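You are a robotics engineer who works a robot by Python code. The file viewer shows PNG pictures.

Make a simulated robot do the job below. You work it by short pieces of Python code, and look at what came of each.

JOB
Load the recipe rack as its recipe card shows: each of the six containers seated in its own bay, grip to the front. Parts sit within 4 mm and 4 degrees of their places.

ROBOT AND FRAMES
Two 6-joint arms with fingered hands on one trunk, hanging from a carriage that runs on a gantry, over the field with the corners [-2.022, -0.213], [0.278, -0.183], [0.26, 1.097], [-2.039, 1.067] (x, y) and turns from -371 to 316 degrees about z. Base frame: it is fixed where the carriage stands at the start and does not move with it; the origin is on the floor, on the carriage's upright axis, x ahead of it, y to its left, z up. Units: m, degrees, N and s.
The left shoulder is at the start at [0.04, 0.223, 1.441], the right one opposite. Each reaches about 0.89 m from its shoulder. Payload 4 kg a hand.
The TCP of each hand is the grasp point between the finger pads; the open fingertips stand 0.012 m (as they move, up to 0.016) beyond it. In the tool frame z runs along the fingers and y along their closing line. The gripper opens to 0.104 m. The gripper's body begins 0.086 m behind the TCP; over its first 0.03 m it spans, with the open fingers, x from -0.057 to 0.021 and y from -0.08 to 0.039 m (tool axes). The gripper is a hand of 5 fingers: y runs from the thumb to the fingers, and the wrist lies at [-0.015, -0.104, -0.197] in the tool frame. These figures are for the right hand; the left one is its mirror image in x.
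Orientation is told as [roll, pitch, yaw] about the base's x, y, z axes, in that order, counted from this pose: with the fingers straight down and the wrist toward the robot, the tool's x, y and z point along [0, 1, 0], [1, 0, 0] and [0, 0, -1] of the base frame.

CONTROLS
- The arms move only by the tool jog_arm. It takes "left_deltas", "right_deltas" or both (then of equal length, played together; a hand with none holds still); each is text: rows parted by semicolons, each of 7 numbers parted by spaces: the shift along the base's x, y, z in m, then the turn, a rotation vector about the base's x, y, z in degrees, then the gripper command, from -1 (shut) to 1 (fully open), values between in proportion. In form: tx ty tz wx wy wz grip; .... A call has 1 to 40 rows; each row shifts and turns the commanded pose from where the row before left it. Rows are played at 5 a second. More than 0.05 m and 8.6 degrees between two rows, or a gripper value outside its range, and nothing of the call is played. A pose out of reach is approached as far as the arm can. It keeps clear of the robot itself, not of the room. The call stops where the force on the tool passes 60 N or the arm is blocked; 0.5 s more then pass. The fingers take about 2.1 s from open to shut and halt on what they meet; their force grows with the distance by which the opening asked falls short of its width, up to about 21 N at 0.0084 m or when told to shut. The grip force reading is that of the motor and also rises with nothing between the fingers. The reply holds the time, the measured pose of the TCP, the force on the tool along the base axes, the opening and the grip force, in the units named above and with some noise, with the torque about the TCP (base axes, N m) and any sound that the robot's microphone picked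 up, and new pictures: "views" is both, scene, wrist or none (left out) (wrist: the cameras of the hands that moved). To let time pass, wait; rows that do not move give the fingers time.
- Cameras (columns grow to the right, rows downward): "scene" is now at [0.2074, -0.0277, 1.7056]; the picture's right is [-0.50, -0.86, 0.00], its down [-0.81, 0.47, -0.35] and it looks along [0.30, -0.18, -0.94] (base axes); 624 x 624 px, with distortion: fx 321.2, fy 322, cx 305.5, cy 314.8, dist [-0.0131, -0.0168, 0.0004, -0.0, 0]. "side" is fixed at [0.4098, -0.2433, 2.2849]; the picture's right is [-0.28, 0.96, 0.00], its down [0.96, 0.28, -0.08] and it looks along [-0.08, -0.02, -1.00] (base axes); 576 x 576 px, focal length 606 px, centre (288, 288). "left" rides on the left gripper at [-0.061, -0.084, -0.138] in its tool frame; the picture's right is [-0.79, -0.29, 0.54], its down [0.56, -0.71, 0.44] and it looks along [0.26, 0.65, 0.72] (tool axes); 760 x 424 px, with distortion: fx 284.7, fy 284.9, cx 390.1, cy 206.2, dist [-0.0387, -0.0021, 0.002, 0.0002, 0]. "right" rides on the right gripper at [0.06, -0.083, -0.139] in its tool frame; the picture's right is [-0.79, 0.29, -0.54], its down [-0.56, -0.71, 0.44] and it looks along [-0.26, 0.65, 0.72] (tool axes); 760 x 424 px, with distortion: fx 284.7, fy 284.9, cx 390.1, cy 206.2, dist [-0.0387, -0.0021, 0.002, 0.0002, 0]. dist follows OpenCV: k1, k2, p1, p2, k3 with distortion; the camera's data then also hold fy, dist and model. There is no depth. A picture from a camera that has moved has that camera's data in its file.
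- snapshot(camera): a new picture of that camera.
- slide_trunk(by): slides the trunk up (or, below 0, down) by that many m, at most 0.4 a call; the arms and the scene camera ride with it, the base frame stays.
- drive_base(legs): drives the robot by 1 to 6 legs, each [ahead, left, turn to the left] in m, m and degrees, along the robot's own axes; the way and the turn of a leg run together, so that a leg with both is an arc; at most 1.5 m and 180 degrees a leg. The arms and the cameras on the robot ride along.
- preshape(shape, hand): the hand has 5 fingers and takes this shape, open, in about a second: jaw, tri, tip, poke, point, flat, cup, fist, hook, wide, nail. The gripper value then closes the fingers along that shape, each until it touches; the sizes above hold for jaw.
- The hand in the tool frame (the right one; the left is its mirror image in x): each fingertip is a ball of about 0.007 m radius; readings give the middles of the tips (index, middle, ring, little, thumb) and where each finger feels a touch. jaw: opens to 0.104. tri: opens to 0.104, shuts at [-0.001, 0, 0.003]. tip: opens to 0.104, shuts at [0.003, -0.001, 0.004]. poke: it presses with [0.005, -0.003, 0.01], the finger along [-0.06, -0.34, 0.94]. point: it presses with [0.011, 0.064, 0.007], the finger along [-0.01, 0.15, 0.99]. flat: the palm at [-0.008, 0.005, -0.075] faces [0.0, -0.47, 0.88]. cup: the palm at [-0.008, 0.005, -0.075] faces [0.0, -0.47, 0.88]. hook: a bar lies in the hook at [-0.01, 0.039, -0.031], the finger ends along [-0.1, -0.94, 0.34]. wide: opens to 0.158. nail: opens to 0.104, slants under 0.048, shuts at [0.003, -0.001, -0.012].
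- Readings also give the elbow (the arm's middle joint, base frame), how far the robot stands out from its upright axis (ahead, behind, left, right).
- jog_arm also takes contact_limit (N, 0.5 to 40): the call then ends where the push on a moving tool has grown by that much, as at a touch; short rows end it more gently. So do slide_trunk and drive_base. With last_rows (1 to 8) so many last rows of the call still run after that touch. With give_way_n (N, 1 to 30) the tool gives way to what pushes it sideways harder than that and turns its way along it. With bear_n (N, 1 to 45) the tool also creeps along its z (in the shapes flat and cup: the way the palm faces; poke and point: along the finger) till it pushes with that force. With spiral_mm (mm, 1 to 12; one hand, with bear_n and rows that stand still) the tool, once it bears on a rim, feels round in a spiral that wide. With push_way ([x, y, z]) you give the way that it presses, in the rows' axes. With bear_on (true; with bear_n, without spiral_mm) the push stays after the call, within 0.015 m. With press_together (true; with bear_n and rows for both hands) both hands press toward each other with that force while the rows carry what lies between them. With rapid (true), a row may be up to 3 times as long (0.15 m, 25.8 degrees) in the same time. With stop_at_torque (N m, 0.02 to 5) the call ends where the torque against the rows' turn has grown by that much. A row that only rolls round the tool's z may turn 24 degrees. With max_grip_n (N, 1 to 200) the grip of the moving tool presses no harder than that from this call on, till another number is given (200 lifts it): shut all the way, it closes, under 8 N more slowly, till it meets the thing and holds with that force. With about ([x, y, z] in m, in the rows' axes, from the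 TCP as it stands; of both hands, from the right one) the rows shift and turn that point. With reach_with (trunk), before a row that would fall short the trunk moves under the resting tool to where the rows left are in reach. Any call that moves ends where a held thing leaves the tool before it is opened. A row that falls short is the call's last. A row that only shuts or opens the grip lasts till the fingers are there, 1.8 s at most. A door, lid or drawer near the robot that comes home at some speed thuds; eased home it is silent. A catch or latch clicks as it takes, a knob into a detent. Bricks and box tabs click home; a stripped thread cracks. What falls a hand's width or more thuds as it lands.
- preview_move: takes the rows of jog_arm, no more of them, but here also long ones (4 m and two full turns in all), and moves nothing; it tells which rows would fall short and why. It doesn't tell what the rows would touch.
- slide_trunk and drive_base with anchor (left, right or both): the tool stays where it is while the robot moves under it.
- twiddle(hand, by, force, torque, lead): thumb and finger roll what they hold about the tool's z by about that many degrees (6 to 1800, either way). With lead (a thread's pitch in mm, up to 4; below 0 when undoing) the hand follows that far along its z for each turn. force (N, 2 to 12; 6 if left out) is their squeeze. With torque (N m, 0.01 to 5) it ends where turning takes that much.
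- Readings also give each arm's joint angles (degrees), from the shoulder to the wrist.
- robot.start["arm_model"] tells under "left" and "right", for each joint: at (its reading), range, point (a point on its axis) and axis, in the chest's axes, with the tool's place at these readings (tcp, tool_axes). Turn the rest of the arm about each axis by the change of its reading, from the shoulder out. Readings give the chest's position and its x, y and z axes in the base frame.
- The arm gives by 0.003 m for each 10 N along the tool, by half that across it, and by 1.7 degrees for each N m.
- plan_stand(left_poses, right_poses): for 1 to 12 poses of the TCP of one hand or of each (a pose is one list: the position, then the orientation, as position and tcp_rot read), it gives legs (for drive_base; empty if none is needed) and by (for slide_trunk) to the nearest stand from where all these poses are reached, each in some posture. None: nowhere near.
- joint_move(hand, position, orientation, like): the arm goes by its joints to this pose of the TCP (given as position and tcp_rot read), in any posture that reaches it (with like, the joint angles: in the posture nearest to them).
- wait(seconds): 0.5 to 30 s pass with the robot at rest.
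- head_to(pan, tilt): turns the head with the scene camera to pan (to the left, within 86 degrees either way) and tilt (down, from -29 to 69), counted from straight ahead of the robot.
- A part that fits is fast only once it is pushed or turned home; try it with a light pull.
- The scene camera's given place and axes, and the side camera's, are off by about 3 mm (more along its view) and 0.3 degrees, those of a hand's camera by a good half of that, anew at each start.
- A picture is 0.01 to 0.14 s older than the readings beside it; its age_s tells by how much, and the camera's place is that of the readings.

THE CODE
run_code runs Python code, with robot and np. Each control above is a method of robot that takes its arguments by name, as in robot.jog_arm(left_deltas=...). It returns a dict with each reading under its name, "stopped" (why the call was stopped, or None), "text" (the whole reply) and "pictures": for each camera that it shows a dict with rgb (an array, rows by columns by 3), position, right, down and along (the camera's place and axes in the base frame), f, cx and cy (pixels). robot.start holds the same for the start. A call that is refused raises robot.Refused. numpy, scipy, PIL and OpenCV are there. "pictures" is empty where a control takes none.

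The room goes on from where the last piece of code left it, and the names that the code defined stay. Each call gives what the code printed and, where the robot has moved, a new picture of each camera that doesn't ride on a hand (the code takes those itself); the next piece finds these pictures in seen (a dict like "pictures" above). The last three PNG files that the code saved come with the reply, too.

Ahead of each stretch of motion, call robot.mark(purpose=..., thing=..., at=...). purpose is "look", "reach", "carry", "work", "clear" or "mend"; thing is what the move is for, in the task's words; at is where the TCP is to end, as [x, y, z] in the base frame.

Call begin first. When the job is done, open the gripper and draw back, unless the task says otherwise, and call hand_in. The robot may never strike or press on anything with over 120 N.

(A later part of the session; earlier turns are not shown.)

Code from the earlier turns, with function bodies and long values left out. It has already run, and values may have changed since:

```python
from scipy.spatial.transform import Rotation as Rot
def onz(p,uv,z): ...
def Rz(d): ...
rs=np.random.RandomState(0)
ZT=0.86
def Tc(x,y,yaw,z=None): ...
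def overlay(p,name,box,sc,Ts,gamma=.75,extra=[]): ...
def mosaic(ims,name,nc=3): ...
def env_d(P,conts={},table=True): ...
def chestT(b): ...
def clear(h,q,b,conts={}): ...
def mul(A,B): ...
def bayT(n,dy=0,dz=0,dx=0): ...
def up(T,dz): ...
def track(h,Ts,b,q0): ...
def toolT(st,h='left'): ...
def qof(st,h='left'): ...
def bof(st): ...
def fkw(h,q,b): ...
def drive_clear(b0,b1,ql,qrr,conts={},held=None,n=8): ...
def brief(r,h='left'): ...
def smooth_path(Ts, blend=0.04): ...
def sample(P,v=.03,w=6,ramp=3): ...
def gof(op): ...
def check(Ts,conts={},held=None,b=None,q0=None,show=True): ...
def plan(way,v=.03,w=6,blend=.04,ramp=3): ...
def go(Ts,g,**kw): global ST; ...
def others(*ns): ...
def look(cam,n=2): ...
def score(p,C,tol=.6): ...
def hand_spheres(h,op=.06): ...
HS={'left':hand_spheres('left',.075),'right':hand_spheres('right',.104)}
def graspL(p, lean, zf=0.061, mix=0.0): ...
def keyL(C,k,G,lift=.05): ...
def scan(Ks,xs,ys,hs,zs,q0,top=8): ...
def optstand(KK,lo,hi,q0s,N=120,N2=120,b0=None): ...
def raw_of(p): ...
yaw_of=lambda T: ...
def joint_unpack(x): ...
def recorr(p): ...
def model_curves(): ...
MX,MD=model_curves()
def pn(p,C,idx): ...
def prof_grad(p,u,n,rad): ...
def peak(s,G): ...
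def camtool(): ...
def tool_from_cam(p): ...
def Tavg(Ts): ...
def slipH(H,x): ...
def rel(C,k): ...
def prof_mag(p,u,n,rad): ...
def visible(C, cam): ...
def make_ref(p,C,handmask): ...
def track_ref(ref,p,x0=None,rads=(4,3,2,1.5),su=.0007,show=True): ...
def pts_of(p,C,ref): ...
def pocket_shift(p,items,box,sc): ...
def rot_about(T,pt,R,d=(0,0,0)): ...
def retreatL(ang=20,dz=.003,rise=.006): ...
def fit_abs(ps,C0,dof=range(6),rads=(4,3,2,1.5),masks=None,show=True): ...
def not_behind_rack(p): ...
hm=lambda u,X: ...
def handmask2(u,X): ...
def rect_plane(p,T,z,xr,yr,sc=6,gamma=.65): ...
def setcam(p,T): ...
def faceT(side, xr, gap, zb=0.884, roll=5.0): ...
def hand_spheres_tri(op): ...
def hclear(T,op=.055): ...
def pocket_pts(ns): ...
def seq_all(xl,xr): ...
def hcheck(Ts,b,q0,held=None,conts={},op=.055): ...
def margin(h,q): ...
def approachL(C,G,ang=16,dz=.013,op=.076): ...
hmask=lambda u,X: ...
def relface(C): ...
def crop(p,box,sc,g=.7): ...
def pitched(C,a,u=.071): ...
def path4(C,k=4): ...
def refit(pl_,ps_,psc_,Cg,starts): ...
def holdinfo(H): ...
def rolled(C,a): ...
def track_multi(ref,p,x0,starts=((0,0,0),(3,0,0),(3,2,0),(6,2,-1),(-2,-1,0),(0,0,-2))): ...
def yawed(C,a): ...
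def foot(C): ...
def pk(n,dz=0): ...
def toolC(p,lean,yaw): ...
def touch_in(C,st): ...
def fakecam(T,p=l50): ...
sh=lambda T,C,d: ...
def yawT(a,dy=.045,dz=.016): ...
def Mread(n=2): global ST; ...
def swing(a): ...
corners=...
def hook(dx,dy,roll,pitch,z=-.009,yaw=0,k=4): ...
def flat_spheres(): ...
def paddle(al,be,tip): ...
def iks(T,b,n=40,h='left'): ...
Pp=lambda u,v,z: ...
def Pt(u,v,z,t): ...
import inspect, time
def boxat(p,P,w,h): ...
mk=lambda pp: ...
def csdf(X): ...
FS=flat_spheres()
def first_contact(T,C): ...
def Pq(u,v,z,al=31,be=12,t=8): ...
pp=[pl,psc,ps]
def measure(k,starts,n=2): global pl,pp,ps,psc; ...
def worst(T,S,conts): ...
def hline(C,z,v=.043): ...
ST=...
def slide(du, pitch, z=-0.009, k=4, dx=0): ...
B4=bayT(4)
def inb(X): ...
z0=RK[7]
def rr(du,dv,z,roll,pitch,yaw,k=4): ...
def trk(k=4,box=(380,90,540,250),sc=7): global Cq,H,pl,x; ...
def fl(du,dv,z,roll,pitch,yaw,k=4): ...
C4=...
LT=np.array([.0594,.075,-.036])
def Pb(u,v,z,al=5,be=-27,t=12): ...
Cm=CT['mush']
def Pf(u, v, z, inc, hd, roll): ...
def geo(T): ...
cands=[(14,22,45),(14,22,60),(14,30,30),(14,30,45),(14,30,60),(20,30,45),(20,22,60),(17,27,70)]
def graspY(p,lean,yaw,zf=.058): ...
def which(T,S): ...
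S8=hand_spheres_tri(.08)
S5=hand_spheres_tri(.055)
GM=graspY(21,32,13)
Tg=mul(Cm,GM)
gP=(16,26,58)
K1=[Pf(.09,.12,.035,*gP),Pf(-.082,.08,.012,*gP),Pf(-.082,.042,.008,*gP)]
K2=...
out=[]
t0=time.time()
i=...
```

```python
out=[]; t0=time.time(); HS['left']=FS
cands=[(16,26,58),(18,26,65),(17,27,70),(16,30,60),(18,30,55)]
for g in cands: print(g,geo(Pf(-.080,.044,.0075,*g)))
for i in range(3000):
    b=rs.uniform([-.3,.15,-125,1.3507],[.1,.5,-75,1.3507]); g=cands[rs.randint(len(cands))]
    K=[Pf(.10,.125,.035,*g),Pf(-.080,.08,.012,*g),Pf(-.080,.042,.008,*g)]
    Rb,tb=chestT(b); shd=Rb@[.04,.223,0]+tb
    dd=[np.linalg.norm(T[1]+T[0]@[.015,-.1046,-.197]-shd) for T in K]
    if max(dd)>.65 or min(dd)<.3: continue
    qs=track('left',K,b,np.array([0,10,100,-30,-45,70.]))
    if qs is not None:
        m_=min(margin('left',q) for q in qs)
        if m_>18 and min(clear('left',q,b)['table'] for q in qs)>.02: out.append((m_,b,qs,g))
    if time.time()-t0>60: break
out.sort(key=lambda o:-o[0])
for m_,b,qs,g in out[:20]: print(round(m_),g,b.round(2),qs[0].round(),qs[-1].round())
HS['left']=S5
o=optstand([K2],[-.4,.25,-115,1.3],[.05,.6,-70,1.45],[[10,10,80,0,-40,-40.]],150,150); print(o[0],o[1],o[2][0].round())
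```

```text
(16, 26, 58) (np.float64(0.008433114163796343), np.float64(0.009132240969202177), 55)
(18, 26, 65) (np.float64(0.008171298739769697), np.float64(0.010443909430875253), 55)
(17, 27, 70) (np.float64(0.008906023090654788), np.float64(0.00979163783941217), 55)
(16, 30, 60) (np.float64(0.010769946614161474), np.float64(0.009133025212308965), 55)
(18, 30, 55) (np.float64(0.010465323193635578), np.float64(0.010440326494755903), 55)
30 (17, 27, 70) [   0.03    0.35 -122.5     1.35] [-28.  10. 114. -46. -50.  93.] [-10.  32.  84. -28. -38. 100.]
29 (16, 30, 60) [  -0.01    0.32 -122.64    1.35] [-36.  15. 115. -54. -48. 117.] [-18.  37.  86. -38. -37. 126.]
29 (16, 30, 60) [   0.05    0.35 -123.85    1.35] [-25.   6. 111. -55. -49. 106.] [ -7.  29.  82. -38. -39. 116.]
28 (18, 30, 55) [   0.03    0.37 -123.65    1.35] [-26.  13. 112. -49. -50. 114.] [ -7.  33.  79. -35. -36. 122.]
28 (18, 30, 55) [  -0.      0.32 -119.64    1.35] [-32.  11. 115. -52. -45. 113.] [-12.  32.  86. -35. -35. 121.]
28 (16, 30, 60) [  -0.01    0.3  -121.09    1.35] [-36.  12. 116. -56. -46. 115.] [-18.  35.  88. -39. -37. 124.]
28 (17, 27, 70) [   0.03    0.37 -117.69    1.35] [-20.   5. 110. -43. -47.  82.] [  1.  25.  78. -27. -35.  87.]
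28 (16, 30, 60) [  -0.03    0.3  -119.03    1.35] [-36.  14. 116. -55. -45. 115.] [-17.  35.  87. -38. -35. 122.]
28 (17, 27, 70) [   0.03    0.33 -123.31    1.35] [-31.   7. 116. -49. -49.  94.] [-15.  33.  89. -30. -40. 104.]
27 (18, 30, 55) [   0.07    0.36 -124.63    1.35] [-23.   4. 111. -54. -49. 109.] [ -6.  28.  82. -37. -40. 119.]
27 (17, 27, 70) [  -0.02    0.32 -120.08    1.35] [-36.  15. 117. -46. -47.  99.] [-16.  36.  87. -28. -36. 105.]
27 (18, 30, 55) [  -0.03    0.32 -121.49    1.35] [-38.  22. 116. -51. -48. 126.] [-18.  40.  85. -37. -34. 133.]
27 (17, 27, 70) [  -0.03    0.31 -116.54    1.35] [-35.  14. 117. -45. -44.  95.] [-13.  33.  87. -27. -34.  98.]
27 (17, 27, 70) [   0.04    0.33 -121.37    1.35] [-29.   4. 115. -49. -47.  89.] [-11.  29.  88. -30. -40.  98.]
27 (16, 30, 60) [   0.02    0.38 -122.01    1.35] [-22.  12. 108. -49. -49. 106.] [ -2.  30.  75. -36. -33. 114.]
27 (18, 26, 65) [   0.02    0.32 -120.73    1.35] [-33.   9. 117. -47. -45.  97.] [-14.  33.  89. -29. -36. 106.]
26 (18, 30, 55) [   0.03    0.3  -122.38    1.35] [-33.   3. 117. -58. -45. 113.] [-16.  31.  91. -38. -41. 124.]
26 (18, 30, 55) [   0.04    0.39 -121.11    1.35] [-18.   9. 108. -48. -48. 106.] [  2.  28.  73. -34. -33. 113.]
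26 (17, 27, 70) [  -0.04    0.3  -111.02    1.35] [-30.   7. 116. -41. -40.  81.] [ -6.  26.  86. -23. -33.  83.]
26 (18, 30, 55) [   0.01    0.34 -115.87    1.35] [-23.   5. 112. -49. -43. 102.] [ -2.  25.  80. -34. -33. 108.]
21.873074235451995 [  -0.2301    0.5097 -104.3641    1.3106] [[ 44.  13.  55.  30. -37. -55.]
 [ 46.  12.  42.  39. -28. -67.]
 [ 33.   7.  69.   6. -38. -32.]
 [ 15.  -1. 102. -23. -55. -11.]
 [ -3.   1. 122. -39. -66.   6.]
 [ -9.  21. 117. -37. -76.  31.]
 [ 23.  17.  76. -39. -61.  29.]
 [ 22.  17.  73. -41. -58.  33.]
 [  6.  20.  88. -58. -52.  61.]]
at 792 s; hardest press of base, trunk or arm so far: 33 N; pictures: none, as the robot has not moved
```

```python
gP=(16,29,60); b1=np.array([.005,.35,-119.5,1.3507]); b0=bof(ST); HS['left']=FS
Kpre=Pf(.125,.135,.045,*gP); q1=track('left',[Kpre],b1,np.array([-25,10,110,-50,-48,105.]))[0]; print(q1.round())
Pd=fkw('left',q1,b0); print(Pd[1],toolT(ST)[1],np.degrees(Rot.from_matrix(Pd[0]@toolT(ST)[0].T).as_rotvec()))
cs=dict(others('sprouts'),me=C4)
Ts=plan([sh(toolT(ST),B4,[.03,0,.004]),Pd],v=.025,w=6,blend=.02); HS['left']=hand_spheres_tri(.076); r_=check(Ts,cs); print(r_[0].round())
HS['left']=FS; print(worst(Pd,FS,cs)); leg,res=drive_clear(b0,b1,q1,qof(ST,'right') if 'h' in inspect.signature(qof).parameters else None,cs); print(leg,res)
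Tin=sample(smooth_path([Kpre,Pf(0,.11,.025,*gP),Pf(-.080,.085,.014,*gP)],.03),.025,5,2); r2=check(Tin,cs,b=b1,q0=q1)
```

```text
[-29.   6. 116. -52. -45. 103.]
[0.3223 0.0471 0.9276] [ 0.3813 -0.1491  0.9811] [-1.2027 41.85   28.0927]
rows 13 margin 22 maxstep 6.0 end [-29.   6. 116. -52. -45. 103.] {'rack': 0.044, 'table': 0.041, 'me': 0.029}
[[ -4.  26.  94. -38. -28.  58.]
 [ -7.  26.  97. -38. -29.  60.]
 [-10.  27. 100. -40. -30.  63.]
 [-12.  25. 102. -42. -33.  69.]
 [-15.  23. 104. -44. -36.  75.]
 [-17.  21. 107. -46. -38.  79.]
 [-19.  19. 109. -47. -40.  84.]
 [-22.  16. 110. -49. -42.  88.]
 [-24.  13. 112. -50. -43.  93.]
 [-26.  11. 114. -51. -44.  97.]
 [-28.   9. 115. -52. -45. 100.]
 [-29.   7. 115. -52. -45. 102.]
 [-29.   6. 116. -52. -45. 103.]]
{}
[0.15109073112741692, 0.023199177227789542, -16.900000000000006] {'l:rack': 0.049, 'l:wall': 0.378, 'l:window': 0.294, 'l:table': 0.077, 'l:onion': 0.124, 'l:mush': 0.224, 'l:tomato': 0.136, 'l:ginger': 0.191, 'l:empty': 0.309, 'l:me': 0.053, 'r:rack': 0.684, 'r:wall': 0.927, 'r:window': 0.622, 'r:table': 0.521, 'r:onion': 0.525, 'r:mush': 0.708, 'r:tomato': 0.916, 'r:ginger': 0.981, 'r:empty': 1.097, 'r:me': 0.845, 'xmax': np.float64(0.038)}
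rows 11 margin 29 maxstep 4.6 end [ -3.  25.  81. -36. -36. 107.] {'rack': 0.007, 'table': 0.044, 'me': 0.027}
at 792 s; hardest press of base, trunk or arm so far: 33 N; pictures: none, as the robot has not moved
```

```python
robot.mark(purpose='mend',thing='sprout that props the bean sprouts container',at=Pf(-.080,.045,.008,*gP)[1].tolist())
r=go(Ts,gof(.074)+np.linspace(0,1,len(Ts))*(1-gof(.074)))
ST=robot.preshape(shape='flat',hand='left'); brief(ST)
leg,res=drive_clear(bof(ST),b1,qof(ST),qof(ST,'right'),cs)
ST=robot.drive_base(legs=[leg]); brief(ST); print(ST['left_fingertips'],inb(toolT(ST)[0]@LT+toolT(ST)[1]))
Tin=plan([Pf(0,.11,.028,*gP),Pf(-.078,.088,.017,*gP)],v=.025,w=5,blend=.03); r2=check(Tin,cs)
if r2 and r2[1]['rack']>.005:
    r=go(Tin,1,contact_limit=None) if False else go(Tin,1)
    pl=look('left',2); overlay(pl,'l2.png',(150,0,650,424),3,[C4],gamma=.6,extra=[pk(4),pk(5),foot(C4),np.array([[-.075,.04,.003],[-.075,.061,.003]])@B4[0].T+B4[1]])
    print(inb(np.array(ST['left_fingertips'])@toolT(ST)[0].T+toolT(ST)[1]))
```

```text
t 795.8 stopped: None | pos [0.3224, 0.0466, 0.9273] rot [-32.6, -19.8, -35.6] F [0.4, 0.2, 1.1] M [-0.01, 0.0, 0.0] open 0.1024 0.1 q [-29.4, 6.7, 0.0, 115.8, -51.6, -45.5, 102.6] base [0.0352, 0.4983, -102.6] 1.3507
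    left joints allow a turn about the tool's z of: [110.0, -100.0]
   err mm [ 0.1 -0.5 -0.3] deg [ 0.32  0.38 -0.  ]
t 797.0 stopped: None | pos [0.3226, 0.0463, 0.9276] rot [-32.6, -19.9, -35.6] F [1.0, 0.5, -0.6] M [0.02, -0.02, 0.01] open 0.0 0.0 q [-29.4, 6.7, 0.0, 115.9, -51.5, -45.5, 102.5] base [0.0352, 0.4983, -102.6] 1.3507
t 799.5 stopped: None | pos [0.1436, -0.1659, 0.9263] rot [-32.4, -20.0, -52.7] F [0.3, -0.4, 0.1] M [0.0, 0.0, 0.01] open 0.0 0.1 q [-29.3, 6.5, 0.0, 115.8, -51.7, -45.4, 102.4] base [0.007, 0.3527, -119.8] 1.3491
[[-0.0149, 0.0896, -0.0177], [0.0097, 0.1062, -0.0196], [0.0353, 0.0971, -0.0233], [0.0586, 0.076, -0.0373], [-0.0395, 0.0574, -0.0475]] [123.7 137.7  43.6]
rows 12 margin 29 maxstep 4.3 end [ -3.  25.  83. -36. -37. 106.] {'rack': 0.01, 'table': 0.047, 'me': 0.03}
t 803.0 stopped: None | pos [0.1961, -0.3672, 0.8992] rot [-32.9, -20.1, -52.7] F [-0.7, 0.4, -0.3] M [0.0, 0.0, 0.0] open 0.0 0.1 q [-3.4, 25.2, 0.0, 82.7, -35.7, -36.8, 106.5] base [0.007, 0.3525, -119.8] 1.3491
    left joints allow a turn about the tool's z of: [30.0, -110.0]
   err mm [ 0.1  0.1 -0.4] deg [ 0.01  0.32 -0.3 ]
[[-126.8  140.4   47.6]
 [-128.4  113.8   39.2]
 [-110.6   97.8   25.9]
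 [ -78.7   87.6   17.8]
 [ -93.4  173.7   68.8]]
at 804 s; hardest press of base, trunk or arm so far: 33 N; pictures: scene, side, l2.png
```

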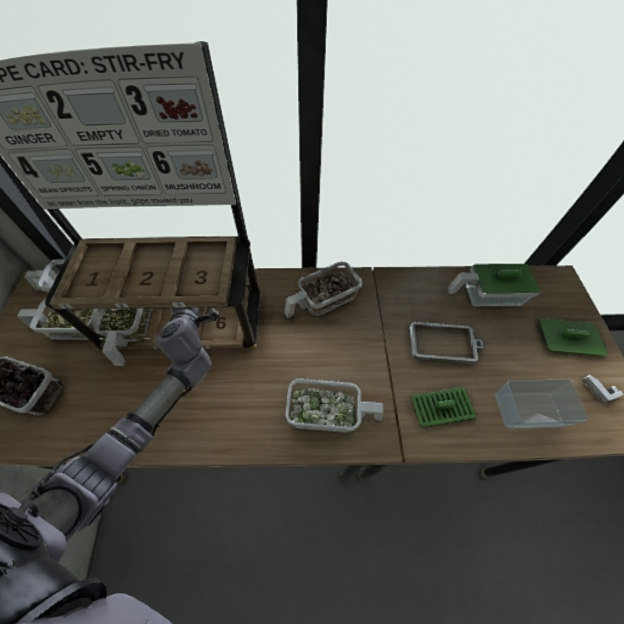

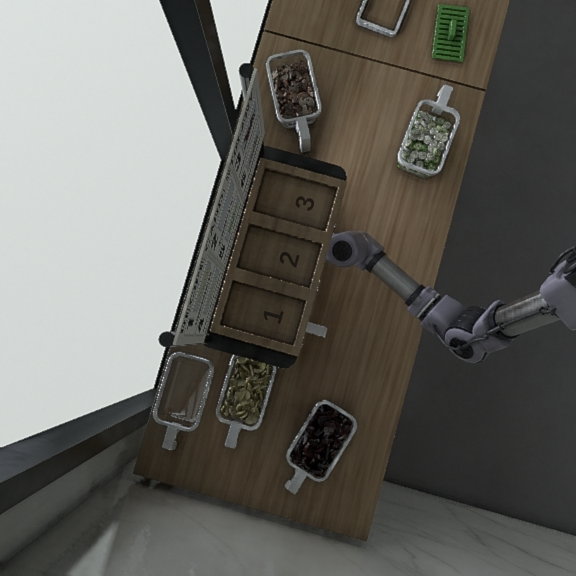

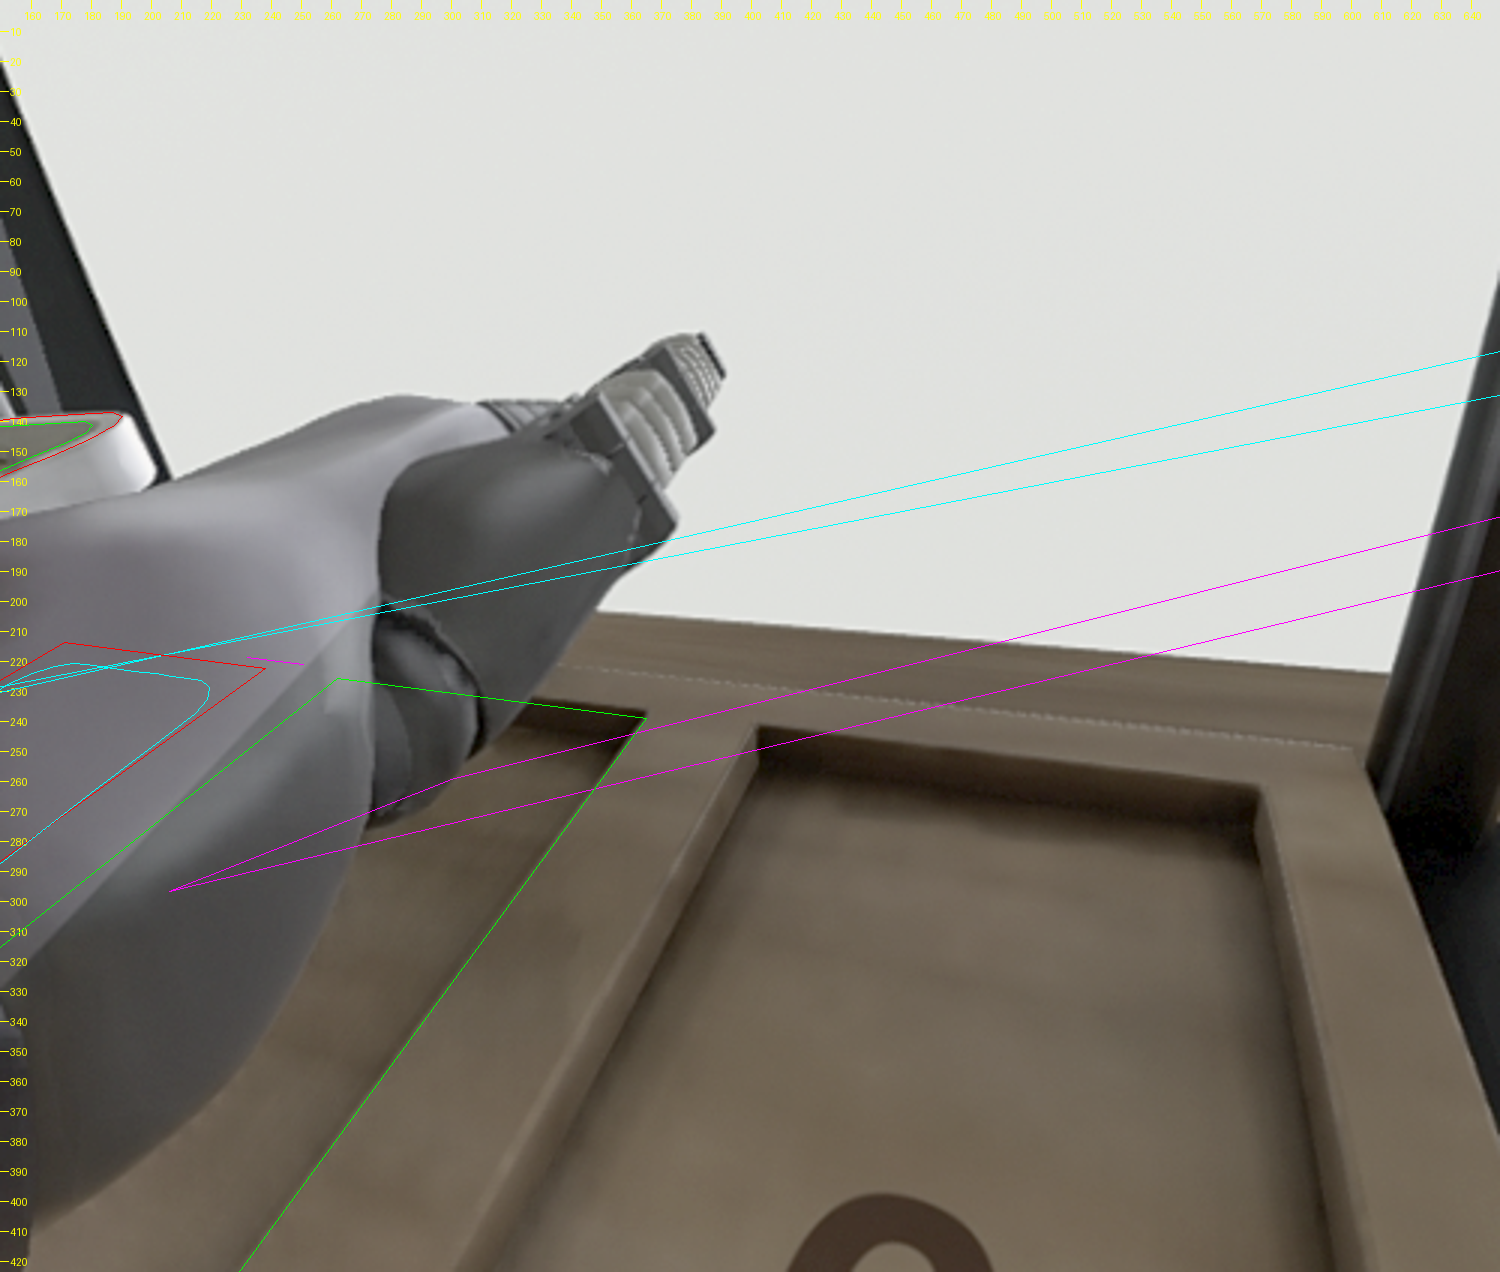

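```python
print('tip',inb(onz(pp[0],[(503.8,182)],z0+.003)),inb(onz(pp[0],[(513,176)],z0)))
LT=np.array(ST['left_fingertips'][3]); pl0=pl
def lt(): return inb(toolT(ST)[0]@np.array(ST['left_fingertips'][3])+toolT(ST)[1])
Ts=[Pf(-.078,v,z,*gP) for v,z in ((.084,.015),(.080,.013),(.077,.0115),(.076,.010),(.0755,.0088),(.075,.0078),(.075,.0068),(.075,.0058),(.075,.0048),(.075,.0038))]
r=go(Ts,1,contact_limit=2); print(lt())
```

```text
tip [-70.6  58.8   3. ] [-76.2  71.5   0. ]
t 811.0 stopped: stopped in row 10 (left hand): the force on the tool changed by as much as was asked; the commanded pose now lies on the row's line, as far along as the tool got | pos [0.2082, -0.3671, 0.888] rot [-32.3, -20.8, -52.4] F [0.5, 0.5, 2.0] M [-0.07, -0.22, 0.02] open 0.0 0.0 q [-4.0, 26.0, 0.0, 80.3, -38.3, -35.3, 109.9] base [0.007, 0.3525, -119.8] 1.3491
    left_touch: [-, -, -, [0.0611, 0.0734, -0.0318], -]
    left joints allow a turn about the tool's z of: [20.0, -110.0]
    stopped in row 10 (left hand): the force on the tool changed by as much as was asked; the commanded pose now lies on the row's line, as far along as the tool got
   err mm [-0.5 -0.3  3.4] deg [-0.2  -0.56  0.2 ]
[-76.7  77.6   5.2]
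at 811 s; hardest press of base, trunk or arm so far: 33 N; pictures: scene, side
```

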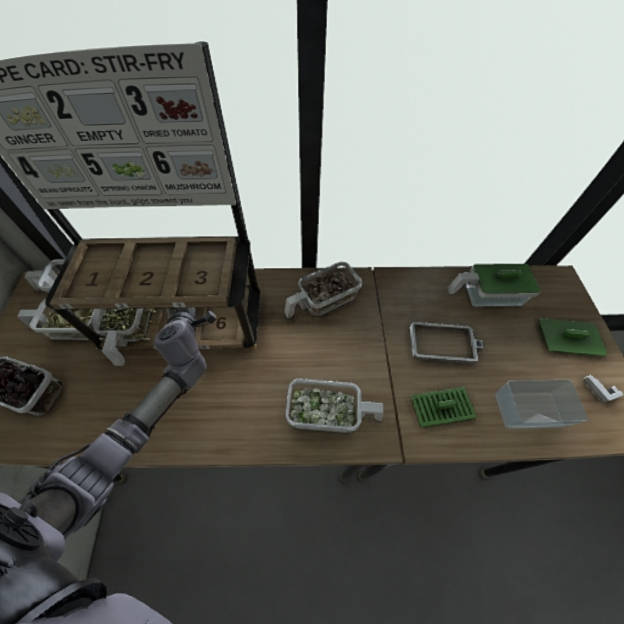

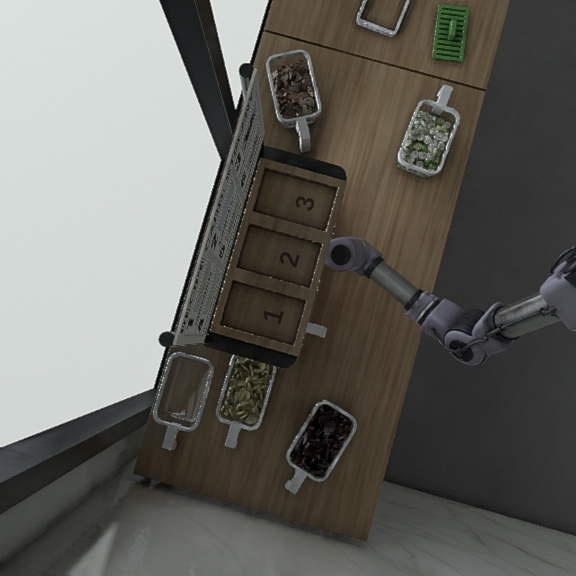

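```python
def step(d,n,**kw):
    global ST
    w=B4[0]@np.array(d)/n
    ST=robot.jog_arm(left_deltas='; '.join(['%.5f %.5f %.5f 0 0 0 1'%tuple(w)]*n),**kw)
    T=toolT(ST); tc=[None if t is None else inb(T[0]@np.array(t)+T[1]).tolist() for t in ST['left_touch']]
    print(ST['t'],ST['stopped'] and 'STOP','tip',lt(),'F(u,v,z)',(np.array(ST['left_contact_force'])@B4[0]).round(1),'touch',tc,np.round(np.array(ST['left_fingertips'][3])-LT,4))
step([.002,-.009,.0012],3)
for i in range(5):
    step([0,-.006,0],3,contact_limit=8)
    if ST['stopped'] or lt()[1]<42: break
pl=look('left',2); mosaic([crop(p,(20,100,260,260),4) for p in (pl0,pl)],'m.png',1)
```

```text
Traceback (most recent call last):
  File "code190", line 7, in <module>
    step([.002,-.009,.0012],3)
    ~~~~^^^^^^^^^^^^^^^^^^^^^^
  File "code190", line 5, in step
    T=toolT(ST); tc=[None if t is None else inb(T[0]@np.array(t)+T[1]).tolist() for t in ST['left_touch']]
                                                                                         ~~^^^^^^^^^^^^^^
KeyError: 'left_touch'
at 817 s; hardest press of base, trunk or arm so far: 33 N; pictures: scene, side
```

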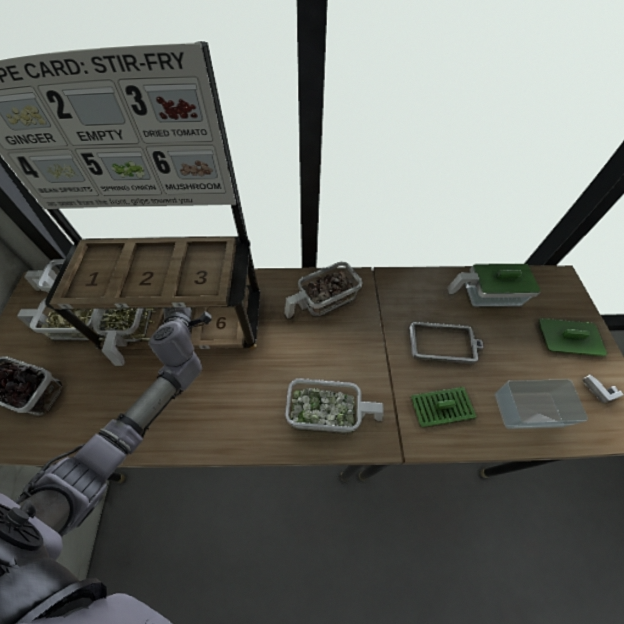

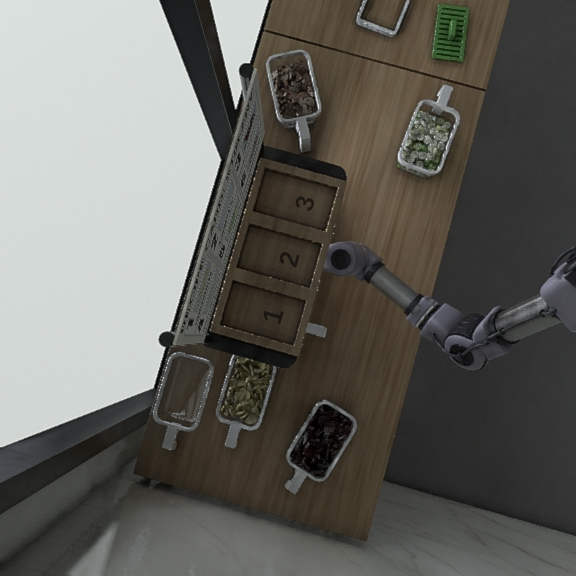

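```python
def rep():
    T=toolT(ST); tc=[None if t is None else inb(T[0]@np.array(t)+T[1]).tolist() for t in ST.get('left_touch',[])]
    print(ST['t'],ST['stopped'] and 'STOP','tip',lt(),'F(u,v,z)',(np.array(ST['left_contact_force'])@B4[0]).round(1),'touch',tc,np.round(np.array(ST['left_fingertips'][3])-LT,4))
def step(d,n,**kw):
    global ST
    w=B4[0]@np.array(d)/n
    ST=robot.jog_arm(left_deltas='; '.join(['%.5f %.5f %.5f 0 0 0 1'%tuple(w)]*n),**kw); rep()
rep(); p0=lt()
if abs(p0[0]+74.5)<3 and p0[2]<8:
    for i in range(5):
        step([0,-.006,min(0,(6.0-p0[2])/1000) if i==0 else 0],3,contact_limit=8)
        if ST['stopped'] or lt()[1]<42: break
pl=look('left',2); mosaic([crop(p,(20,100,260,260),4) for p in (pl0,pl)],'m.png',1)
```

```text
816.6 None tip [-72.5  63.8   8.7] F(u,v,z) [-0.4  0.4 -0.1] touch [] [ 0.0024  0.     -0.0013]
at 822 s; hardest press of base, trunk or arm so far: 33 N; pictures: m.png
```

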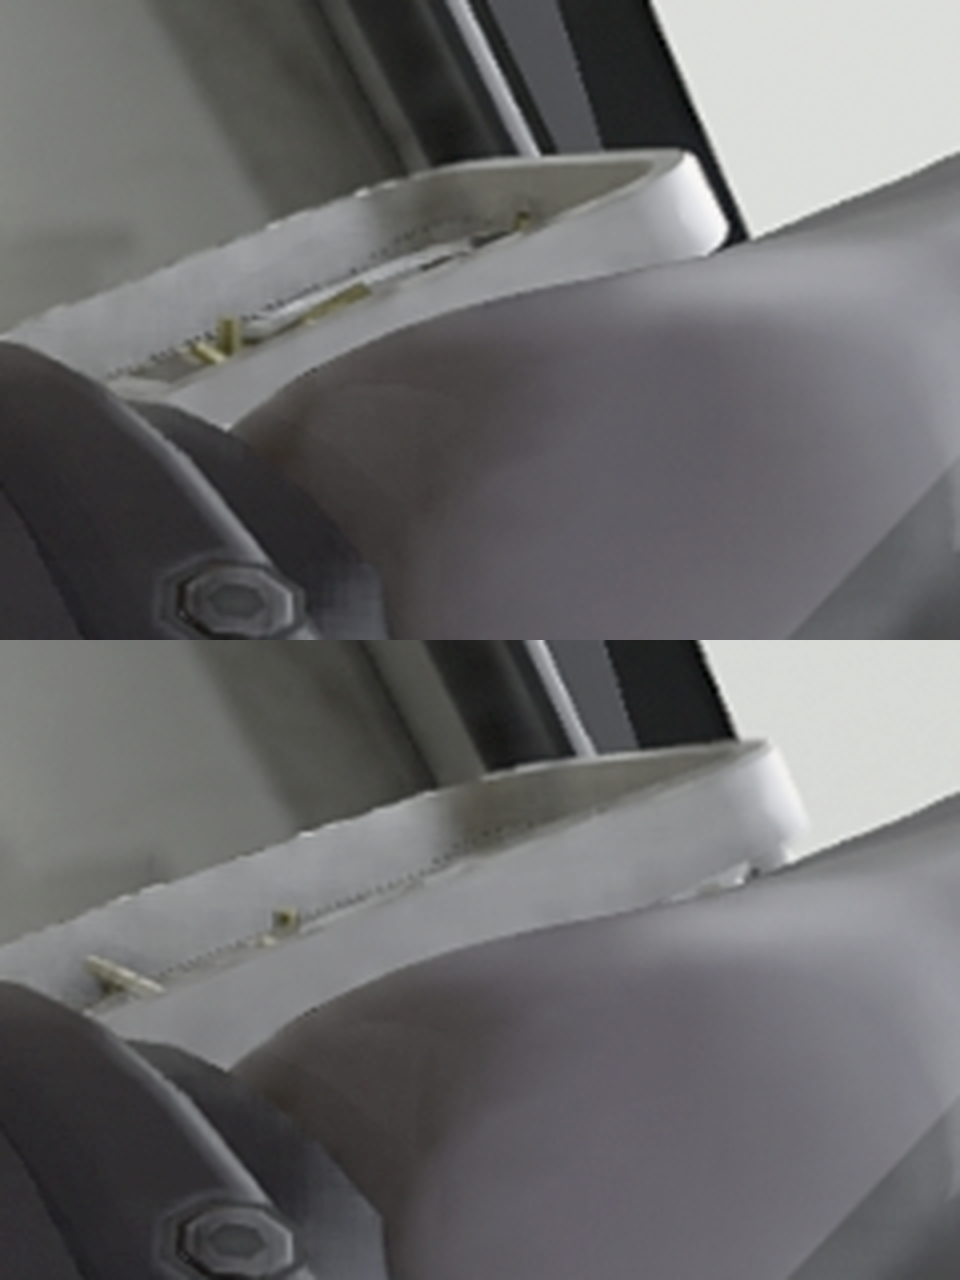

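```python
LT=np.array([.0594,.0752,-.0365])
def lt0(): return inb(toolT(ST)[0]@LT+toolT(ST)[1])
print(lt0()); p0=lt0()
step(((-74.5-p0[0])/1000,(68-p0[1])/1000,(6.0-p0[2])/1000),3); print(lt0())
for i in range(5):
    step([0,-.006,0],3,contact_limit=8); print('    ',lt0())
    if ST['stopped'] or lt()[1]<42: break
pl=look('left',2); overlay(pl,'l2.png',(20,60,300,260),4,[C4],gamma=.7)
```

```text
[-73.6  66.    7.5]
827.0 None tip [-74.4  69.7   8.3] F(u,v,z) [-0.2 -0.1  1.9] touch [None, None, None, [-75.5, 68.1, 3.1], None] [-0.0009 -0.0009 -0.0003]
[-74.9  68.6   8. ]
828.5 None tip [-75.3  63.1   6.5] F(u,v,z) [0.8 1.2 2. ] touch [None, None, None, [-76.5, 63.9, 1.2], None] [-0.0001 -0.0005  0.0005]
     [-75.4  62.6   7. ]
829.9 None tip [-74.3  57.    6.4] F(u,v,z) [1.2 2.6 2.3] touch [None, None, None, [-74.7, 57.4, 1.6], None] [-0.0001 -0.0005  0.0005]
     [-74.4  56.6   6.9]
831.4 None tip [-74.6  53.8   6.7] F(u,v,z) [0.4 2.1 2.2] touch [None, None, None, [-75.0, 53.9, 2.5], None] [-0.0002 -0.0015  0.0013]
     [-74.9  52.4   8.2]
832.8 None tip [-75.5  46.2   7.7] F(u,v,z) [0.3 3.1 0.4] touch [None, None, None, [-75.1, 44.7, 5.1], None] [-0.0004 -0.0002 -0.0007]
     [-75.9  46.    7. ]
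834.3 None tip [-75.7  45.7   6.2] F(u,v,z) [0.4 8.4 3.1] touch [None, None, None, [-73.1, 44.6, 5.2], None] [ 0.     -0.0032  0.0035]
     [-76.1  43.1  10.1]
at 836 s; hardest press of base, trunk or arm so far: 33 N; pictures: scene, side, l2.png
```

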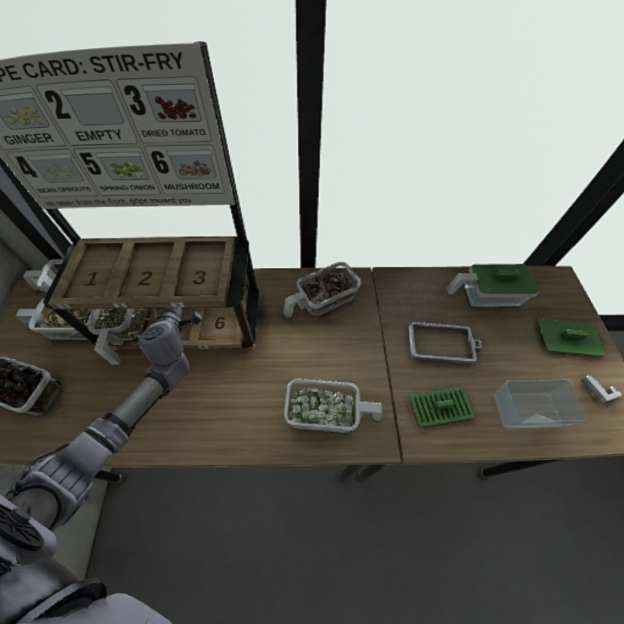

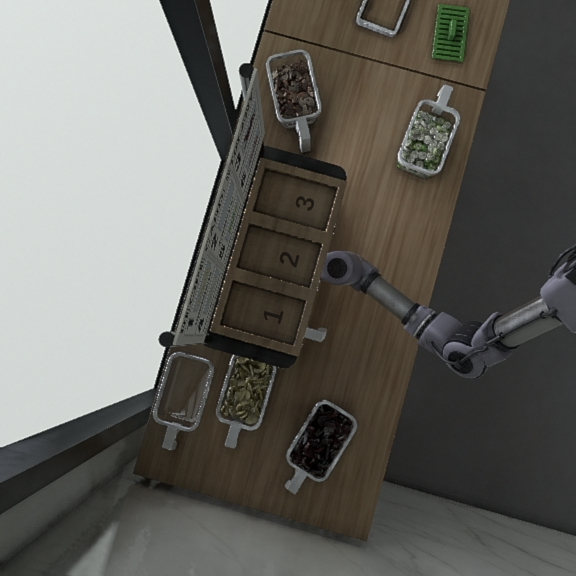

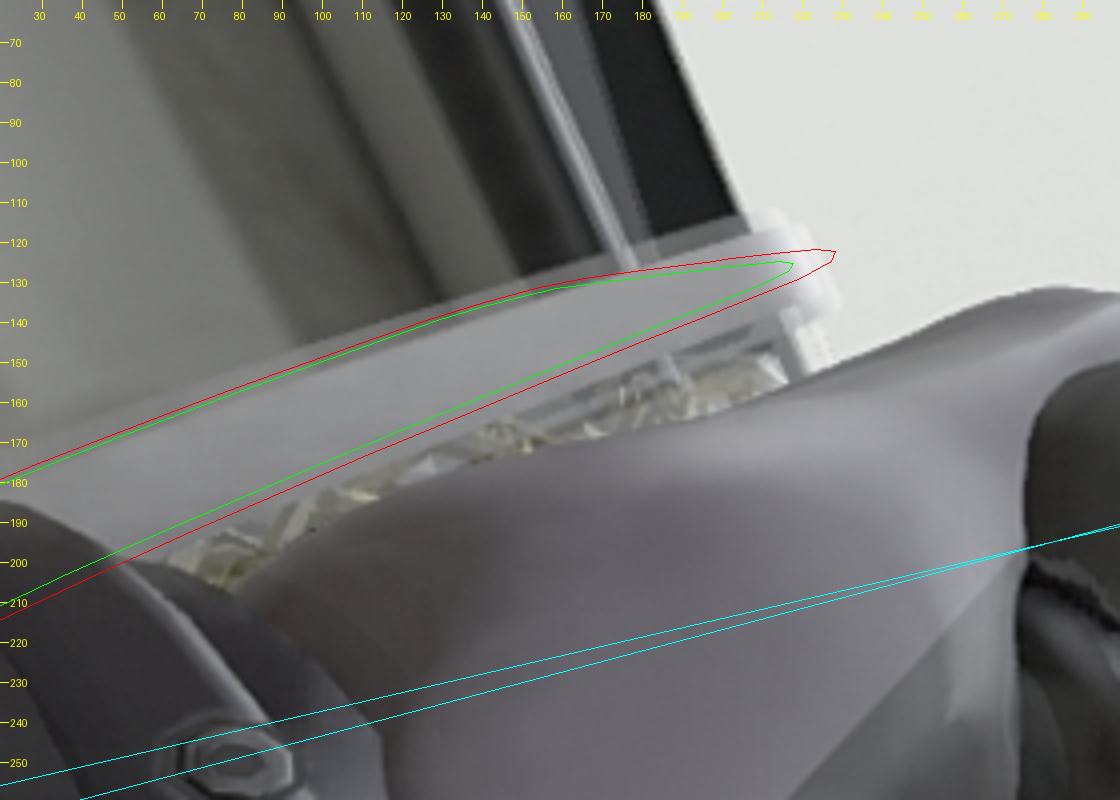

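```python
ST=robot.wait(seconds=.5); rep()
pl=look('left',1); ps=look('side',1); psc=look('scene',1)
best=[]
for roll in (3,7,11):
    C=fit_abs([psc,ps],fl(.002,-.002,-.009,roll,1,0),rads=(4,3,3,2,1.5),masks=mk([psc,ps])); rel(C,4); print(corners(C,4)); best.append(C)
overlay(pl,'l2.png',(20,60,300,260),4,[best[1]],gamma=.7)
overlay(psc,'m.png',boxat(psc,B4[1]+[0,0.03,.03],100,100),10,[best[1]],extra=[pk(4)])
```

```text
840.4 None tip [-73.6  40.9   4.6] F(u,v,z) [0.4 0.6 0.3] touch [None, None, None, [-76.2, 41.3, 1.6], None] [-0.0004 -0.0023  0.0006]
abs fit inliers 75 of 102 pos [ 0.3851 -0.3005  0.8969] rpy [ 1.47  0.25 90.88]
vs bay 4 : out 1.6  right -3.9  up -10.1 mm; roll 1.47 pitch 0.25 yaw 0.09
[[67.5, 35.2, -9.4], [-64.5, 35.0, -8.9], [67.6, -42.8, -11.4], [-64.4, -43.0, -10.9]]
abs fit inliers 96 of 119 pos [ 0.3808 -0.3009  0.9087] rpy [ 7.49  4.3  89.16]
vs bay 4 : out 1.2  right 0.4  up 1.7 mm; roll 7.49 pitch 4.30 yaw -1.63
[[68.5, 37.1, 1.8], [-63.1, 40.9, 11.7], [65.5, -40.1, -8.3], [-66.0, -36.4, 1.6]]
abs fit inliers 110 of 157 pos [ 0.3857 -0.3007  0.9089] rpy [11.27  4.19 88.78]
vs bay 4 : out 1.3  right -4.5  up 1.9 mm; roll 11.27 pitch 4.19 yaw -2.01
[[69.0, 31.4, 4.7], [-62.5, 36.0, 14.3], [65.2, -45.0, -10.5], [-66.3, -40.4, -0.9]]
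at 842 s; hardest press of base, trunk or arm so far: 33 N; pictures: scene, side, l2.png, m.png
```

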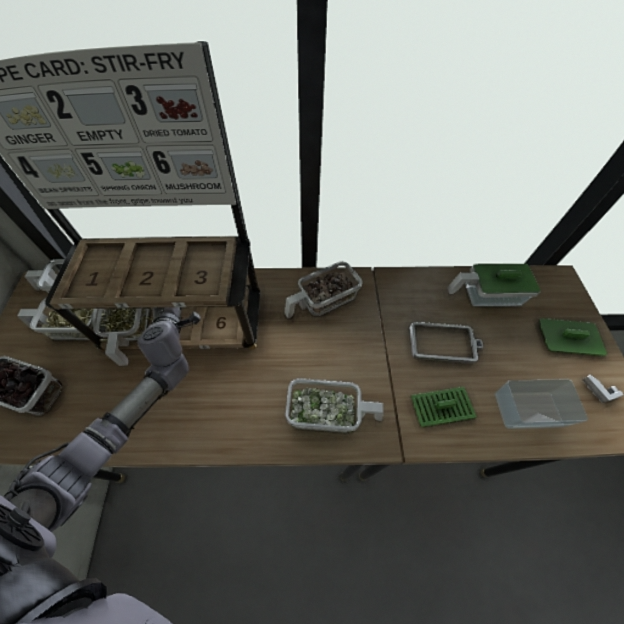

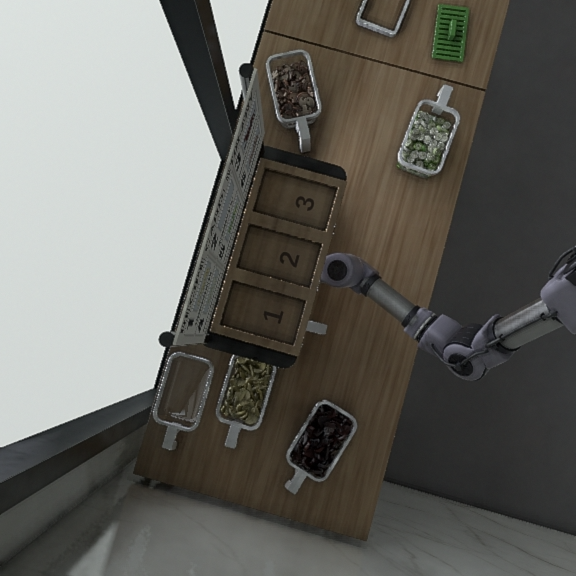

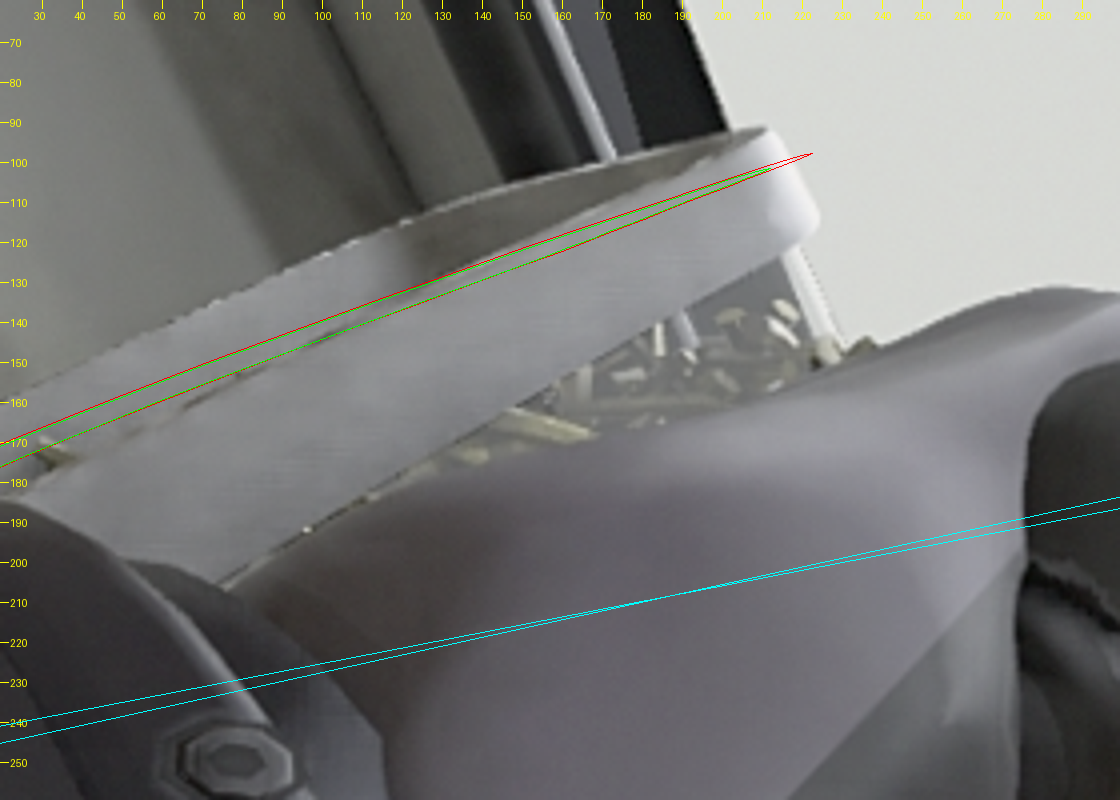

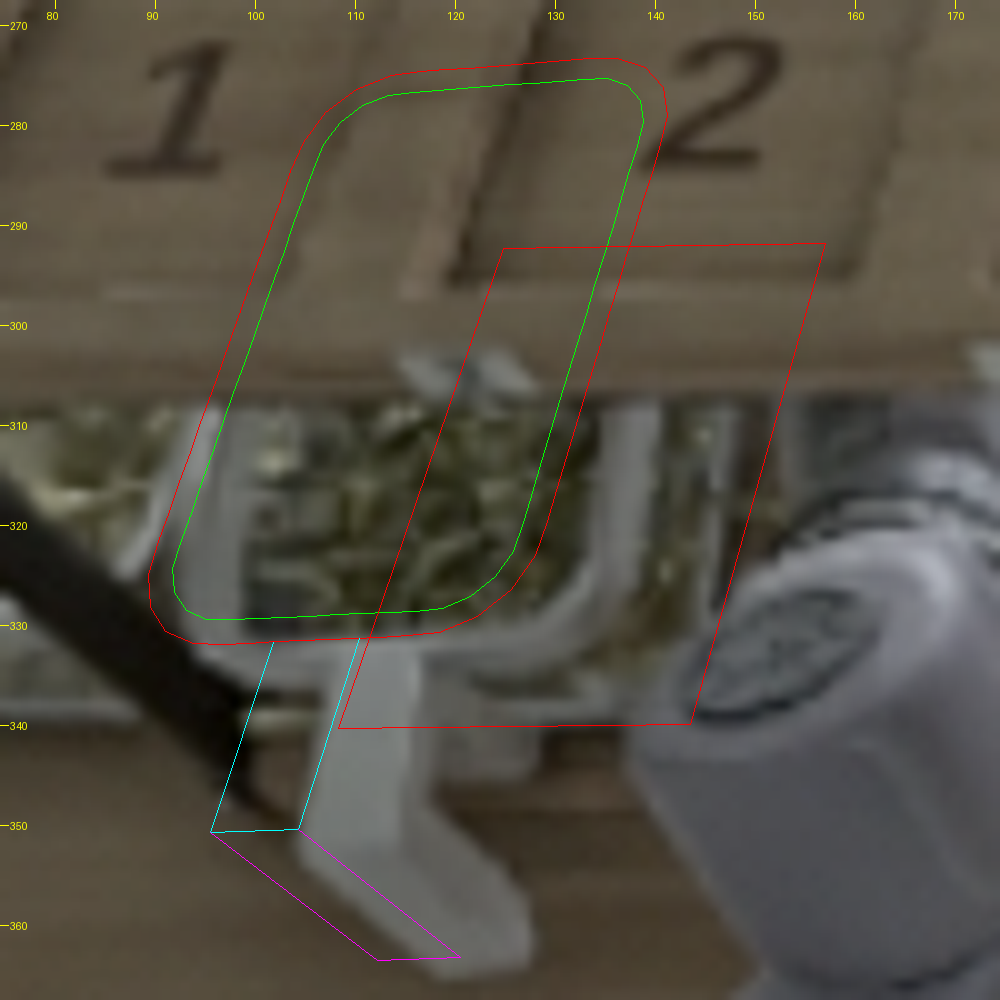

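```python
def inl(C,ps_):
    tot=0
    for p,m in zip(ps_,mk(ps_)):
        idx=np.where(visible(C,p['position']))[0]; u,n=pn(p,C,idx); s,G=prof_mag(p,u,n,1.5); off,mag,ok=peak(s,G)
        h,w=p['rgb'].shape[:2]; ok&=(u[:,0]>3)&(u[:,0]<w-4)&(u[:,1]>3)&(u[:,1]<h-4)&m(u,MX[idx]@C[0].T+C[1]); tot+=int((ok&(mag>2.5)&(np.abs(off)<.7)).sum())
    return tot
pp=[pl,psc,ps]; best=[]
mleft=lambda u,X:(u[:,1]<185-(u[:,0]-20)*.17)&(u[:,0]<260)&(((X-pl['position'])@pl['along'])>.03)
for yaw in (5,9):
  for pitch in (6,9):
    for roll in (-2,2):
        C=fit_abs(pp,fl(.002,0,-.008,roll,pitch,yaw),rads=(8,6,4,3,2,1.5),masks=[mleft]+mk([psc,ps]),show=False); best.append((inl(C,pp),C))
best.sort(key=lambda o:-o[0])
for s_,C in best[:3]: print(s_); rel(C,4); print(corners(C,4))
Cq=best[0][1]
overlay(pl,'l2.png',(20,60,300,260),4,[Cq],gamma=.7)
overlay(psc,'m.png',boxat(psc,B4[1]+[0,0.03,.03],100,100),10,[Cq],extra=[pk(4)])
```

```text
267
vs bay 4 : out -2.0  right 0.6  up 4.8 mm; roll 1.85 pitch 9.44 yaw 2.11
[[61.8, 42.0, -4.7], [-68.3, 37.2, 16.9], [64.3, -35.9, -7.2], [-65.9, -40.7, 14.4]]
266
vs bay 4 : out -1.4  right 1.5  up 5.1 mm; roll 2.06 pitch 9.29 yaw 1.86
[[62.6, 42.6, -4.2], [-67.5, 38.3, 17.1], [64.7, -35.4, -7.0], [-65.5, -39.6, 14.3]]
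262
vs bay 4 : out -3.5  right -2.1  up 3.4 mm; roll 0.51 pitch 10.07 yaw 1.95
[[60.2, 39.1, -7.8], [-69.7, 34.7, 15.3], [62.7, -38.9, -8.5], [-67.1, -43.3, 14.6]]
at 842 s; hardest press of base, trunk or arm so far: 33 N; pictures: l2.png, m.png
```

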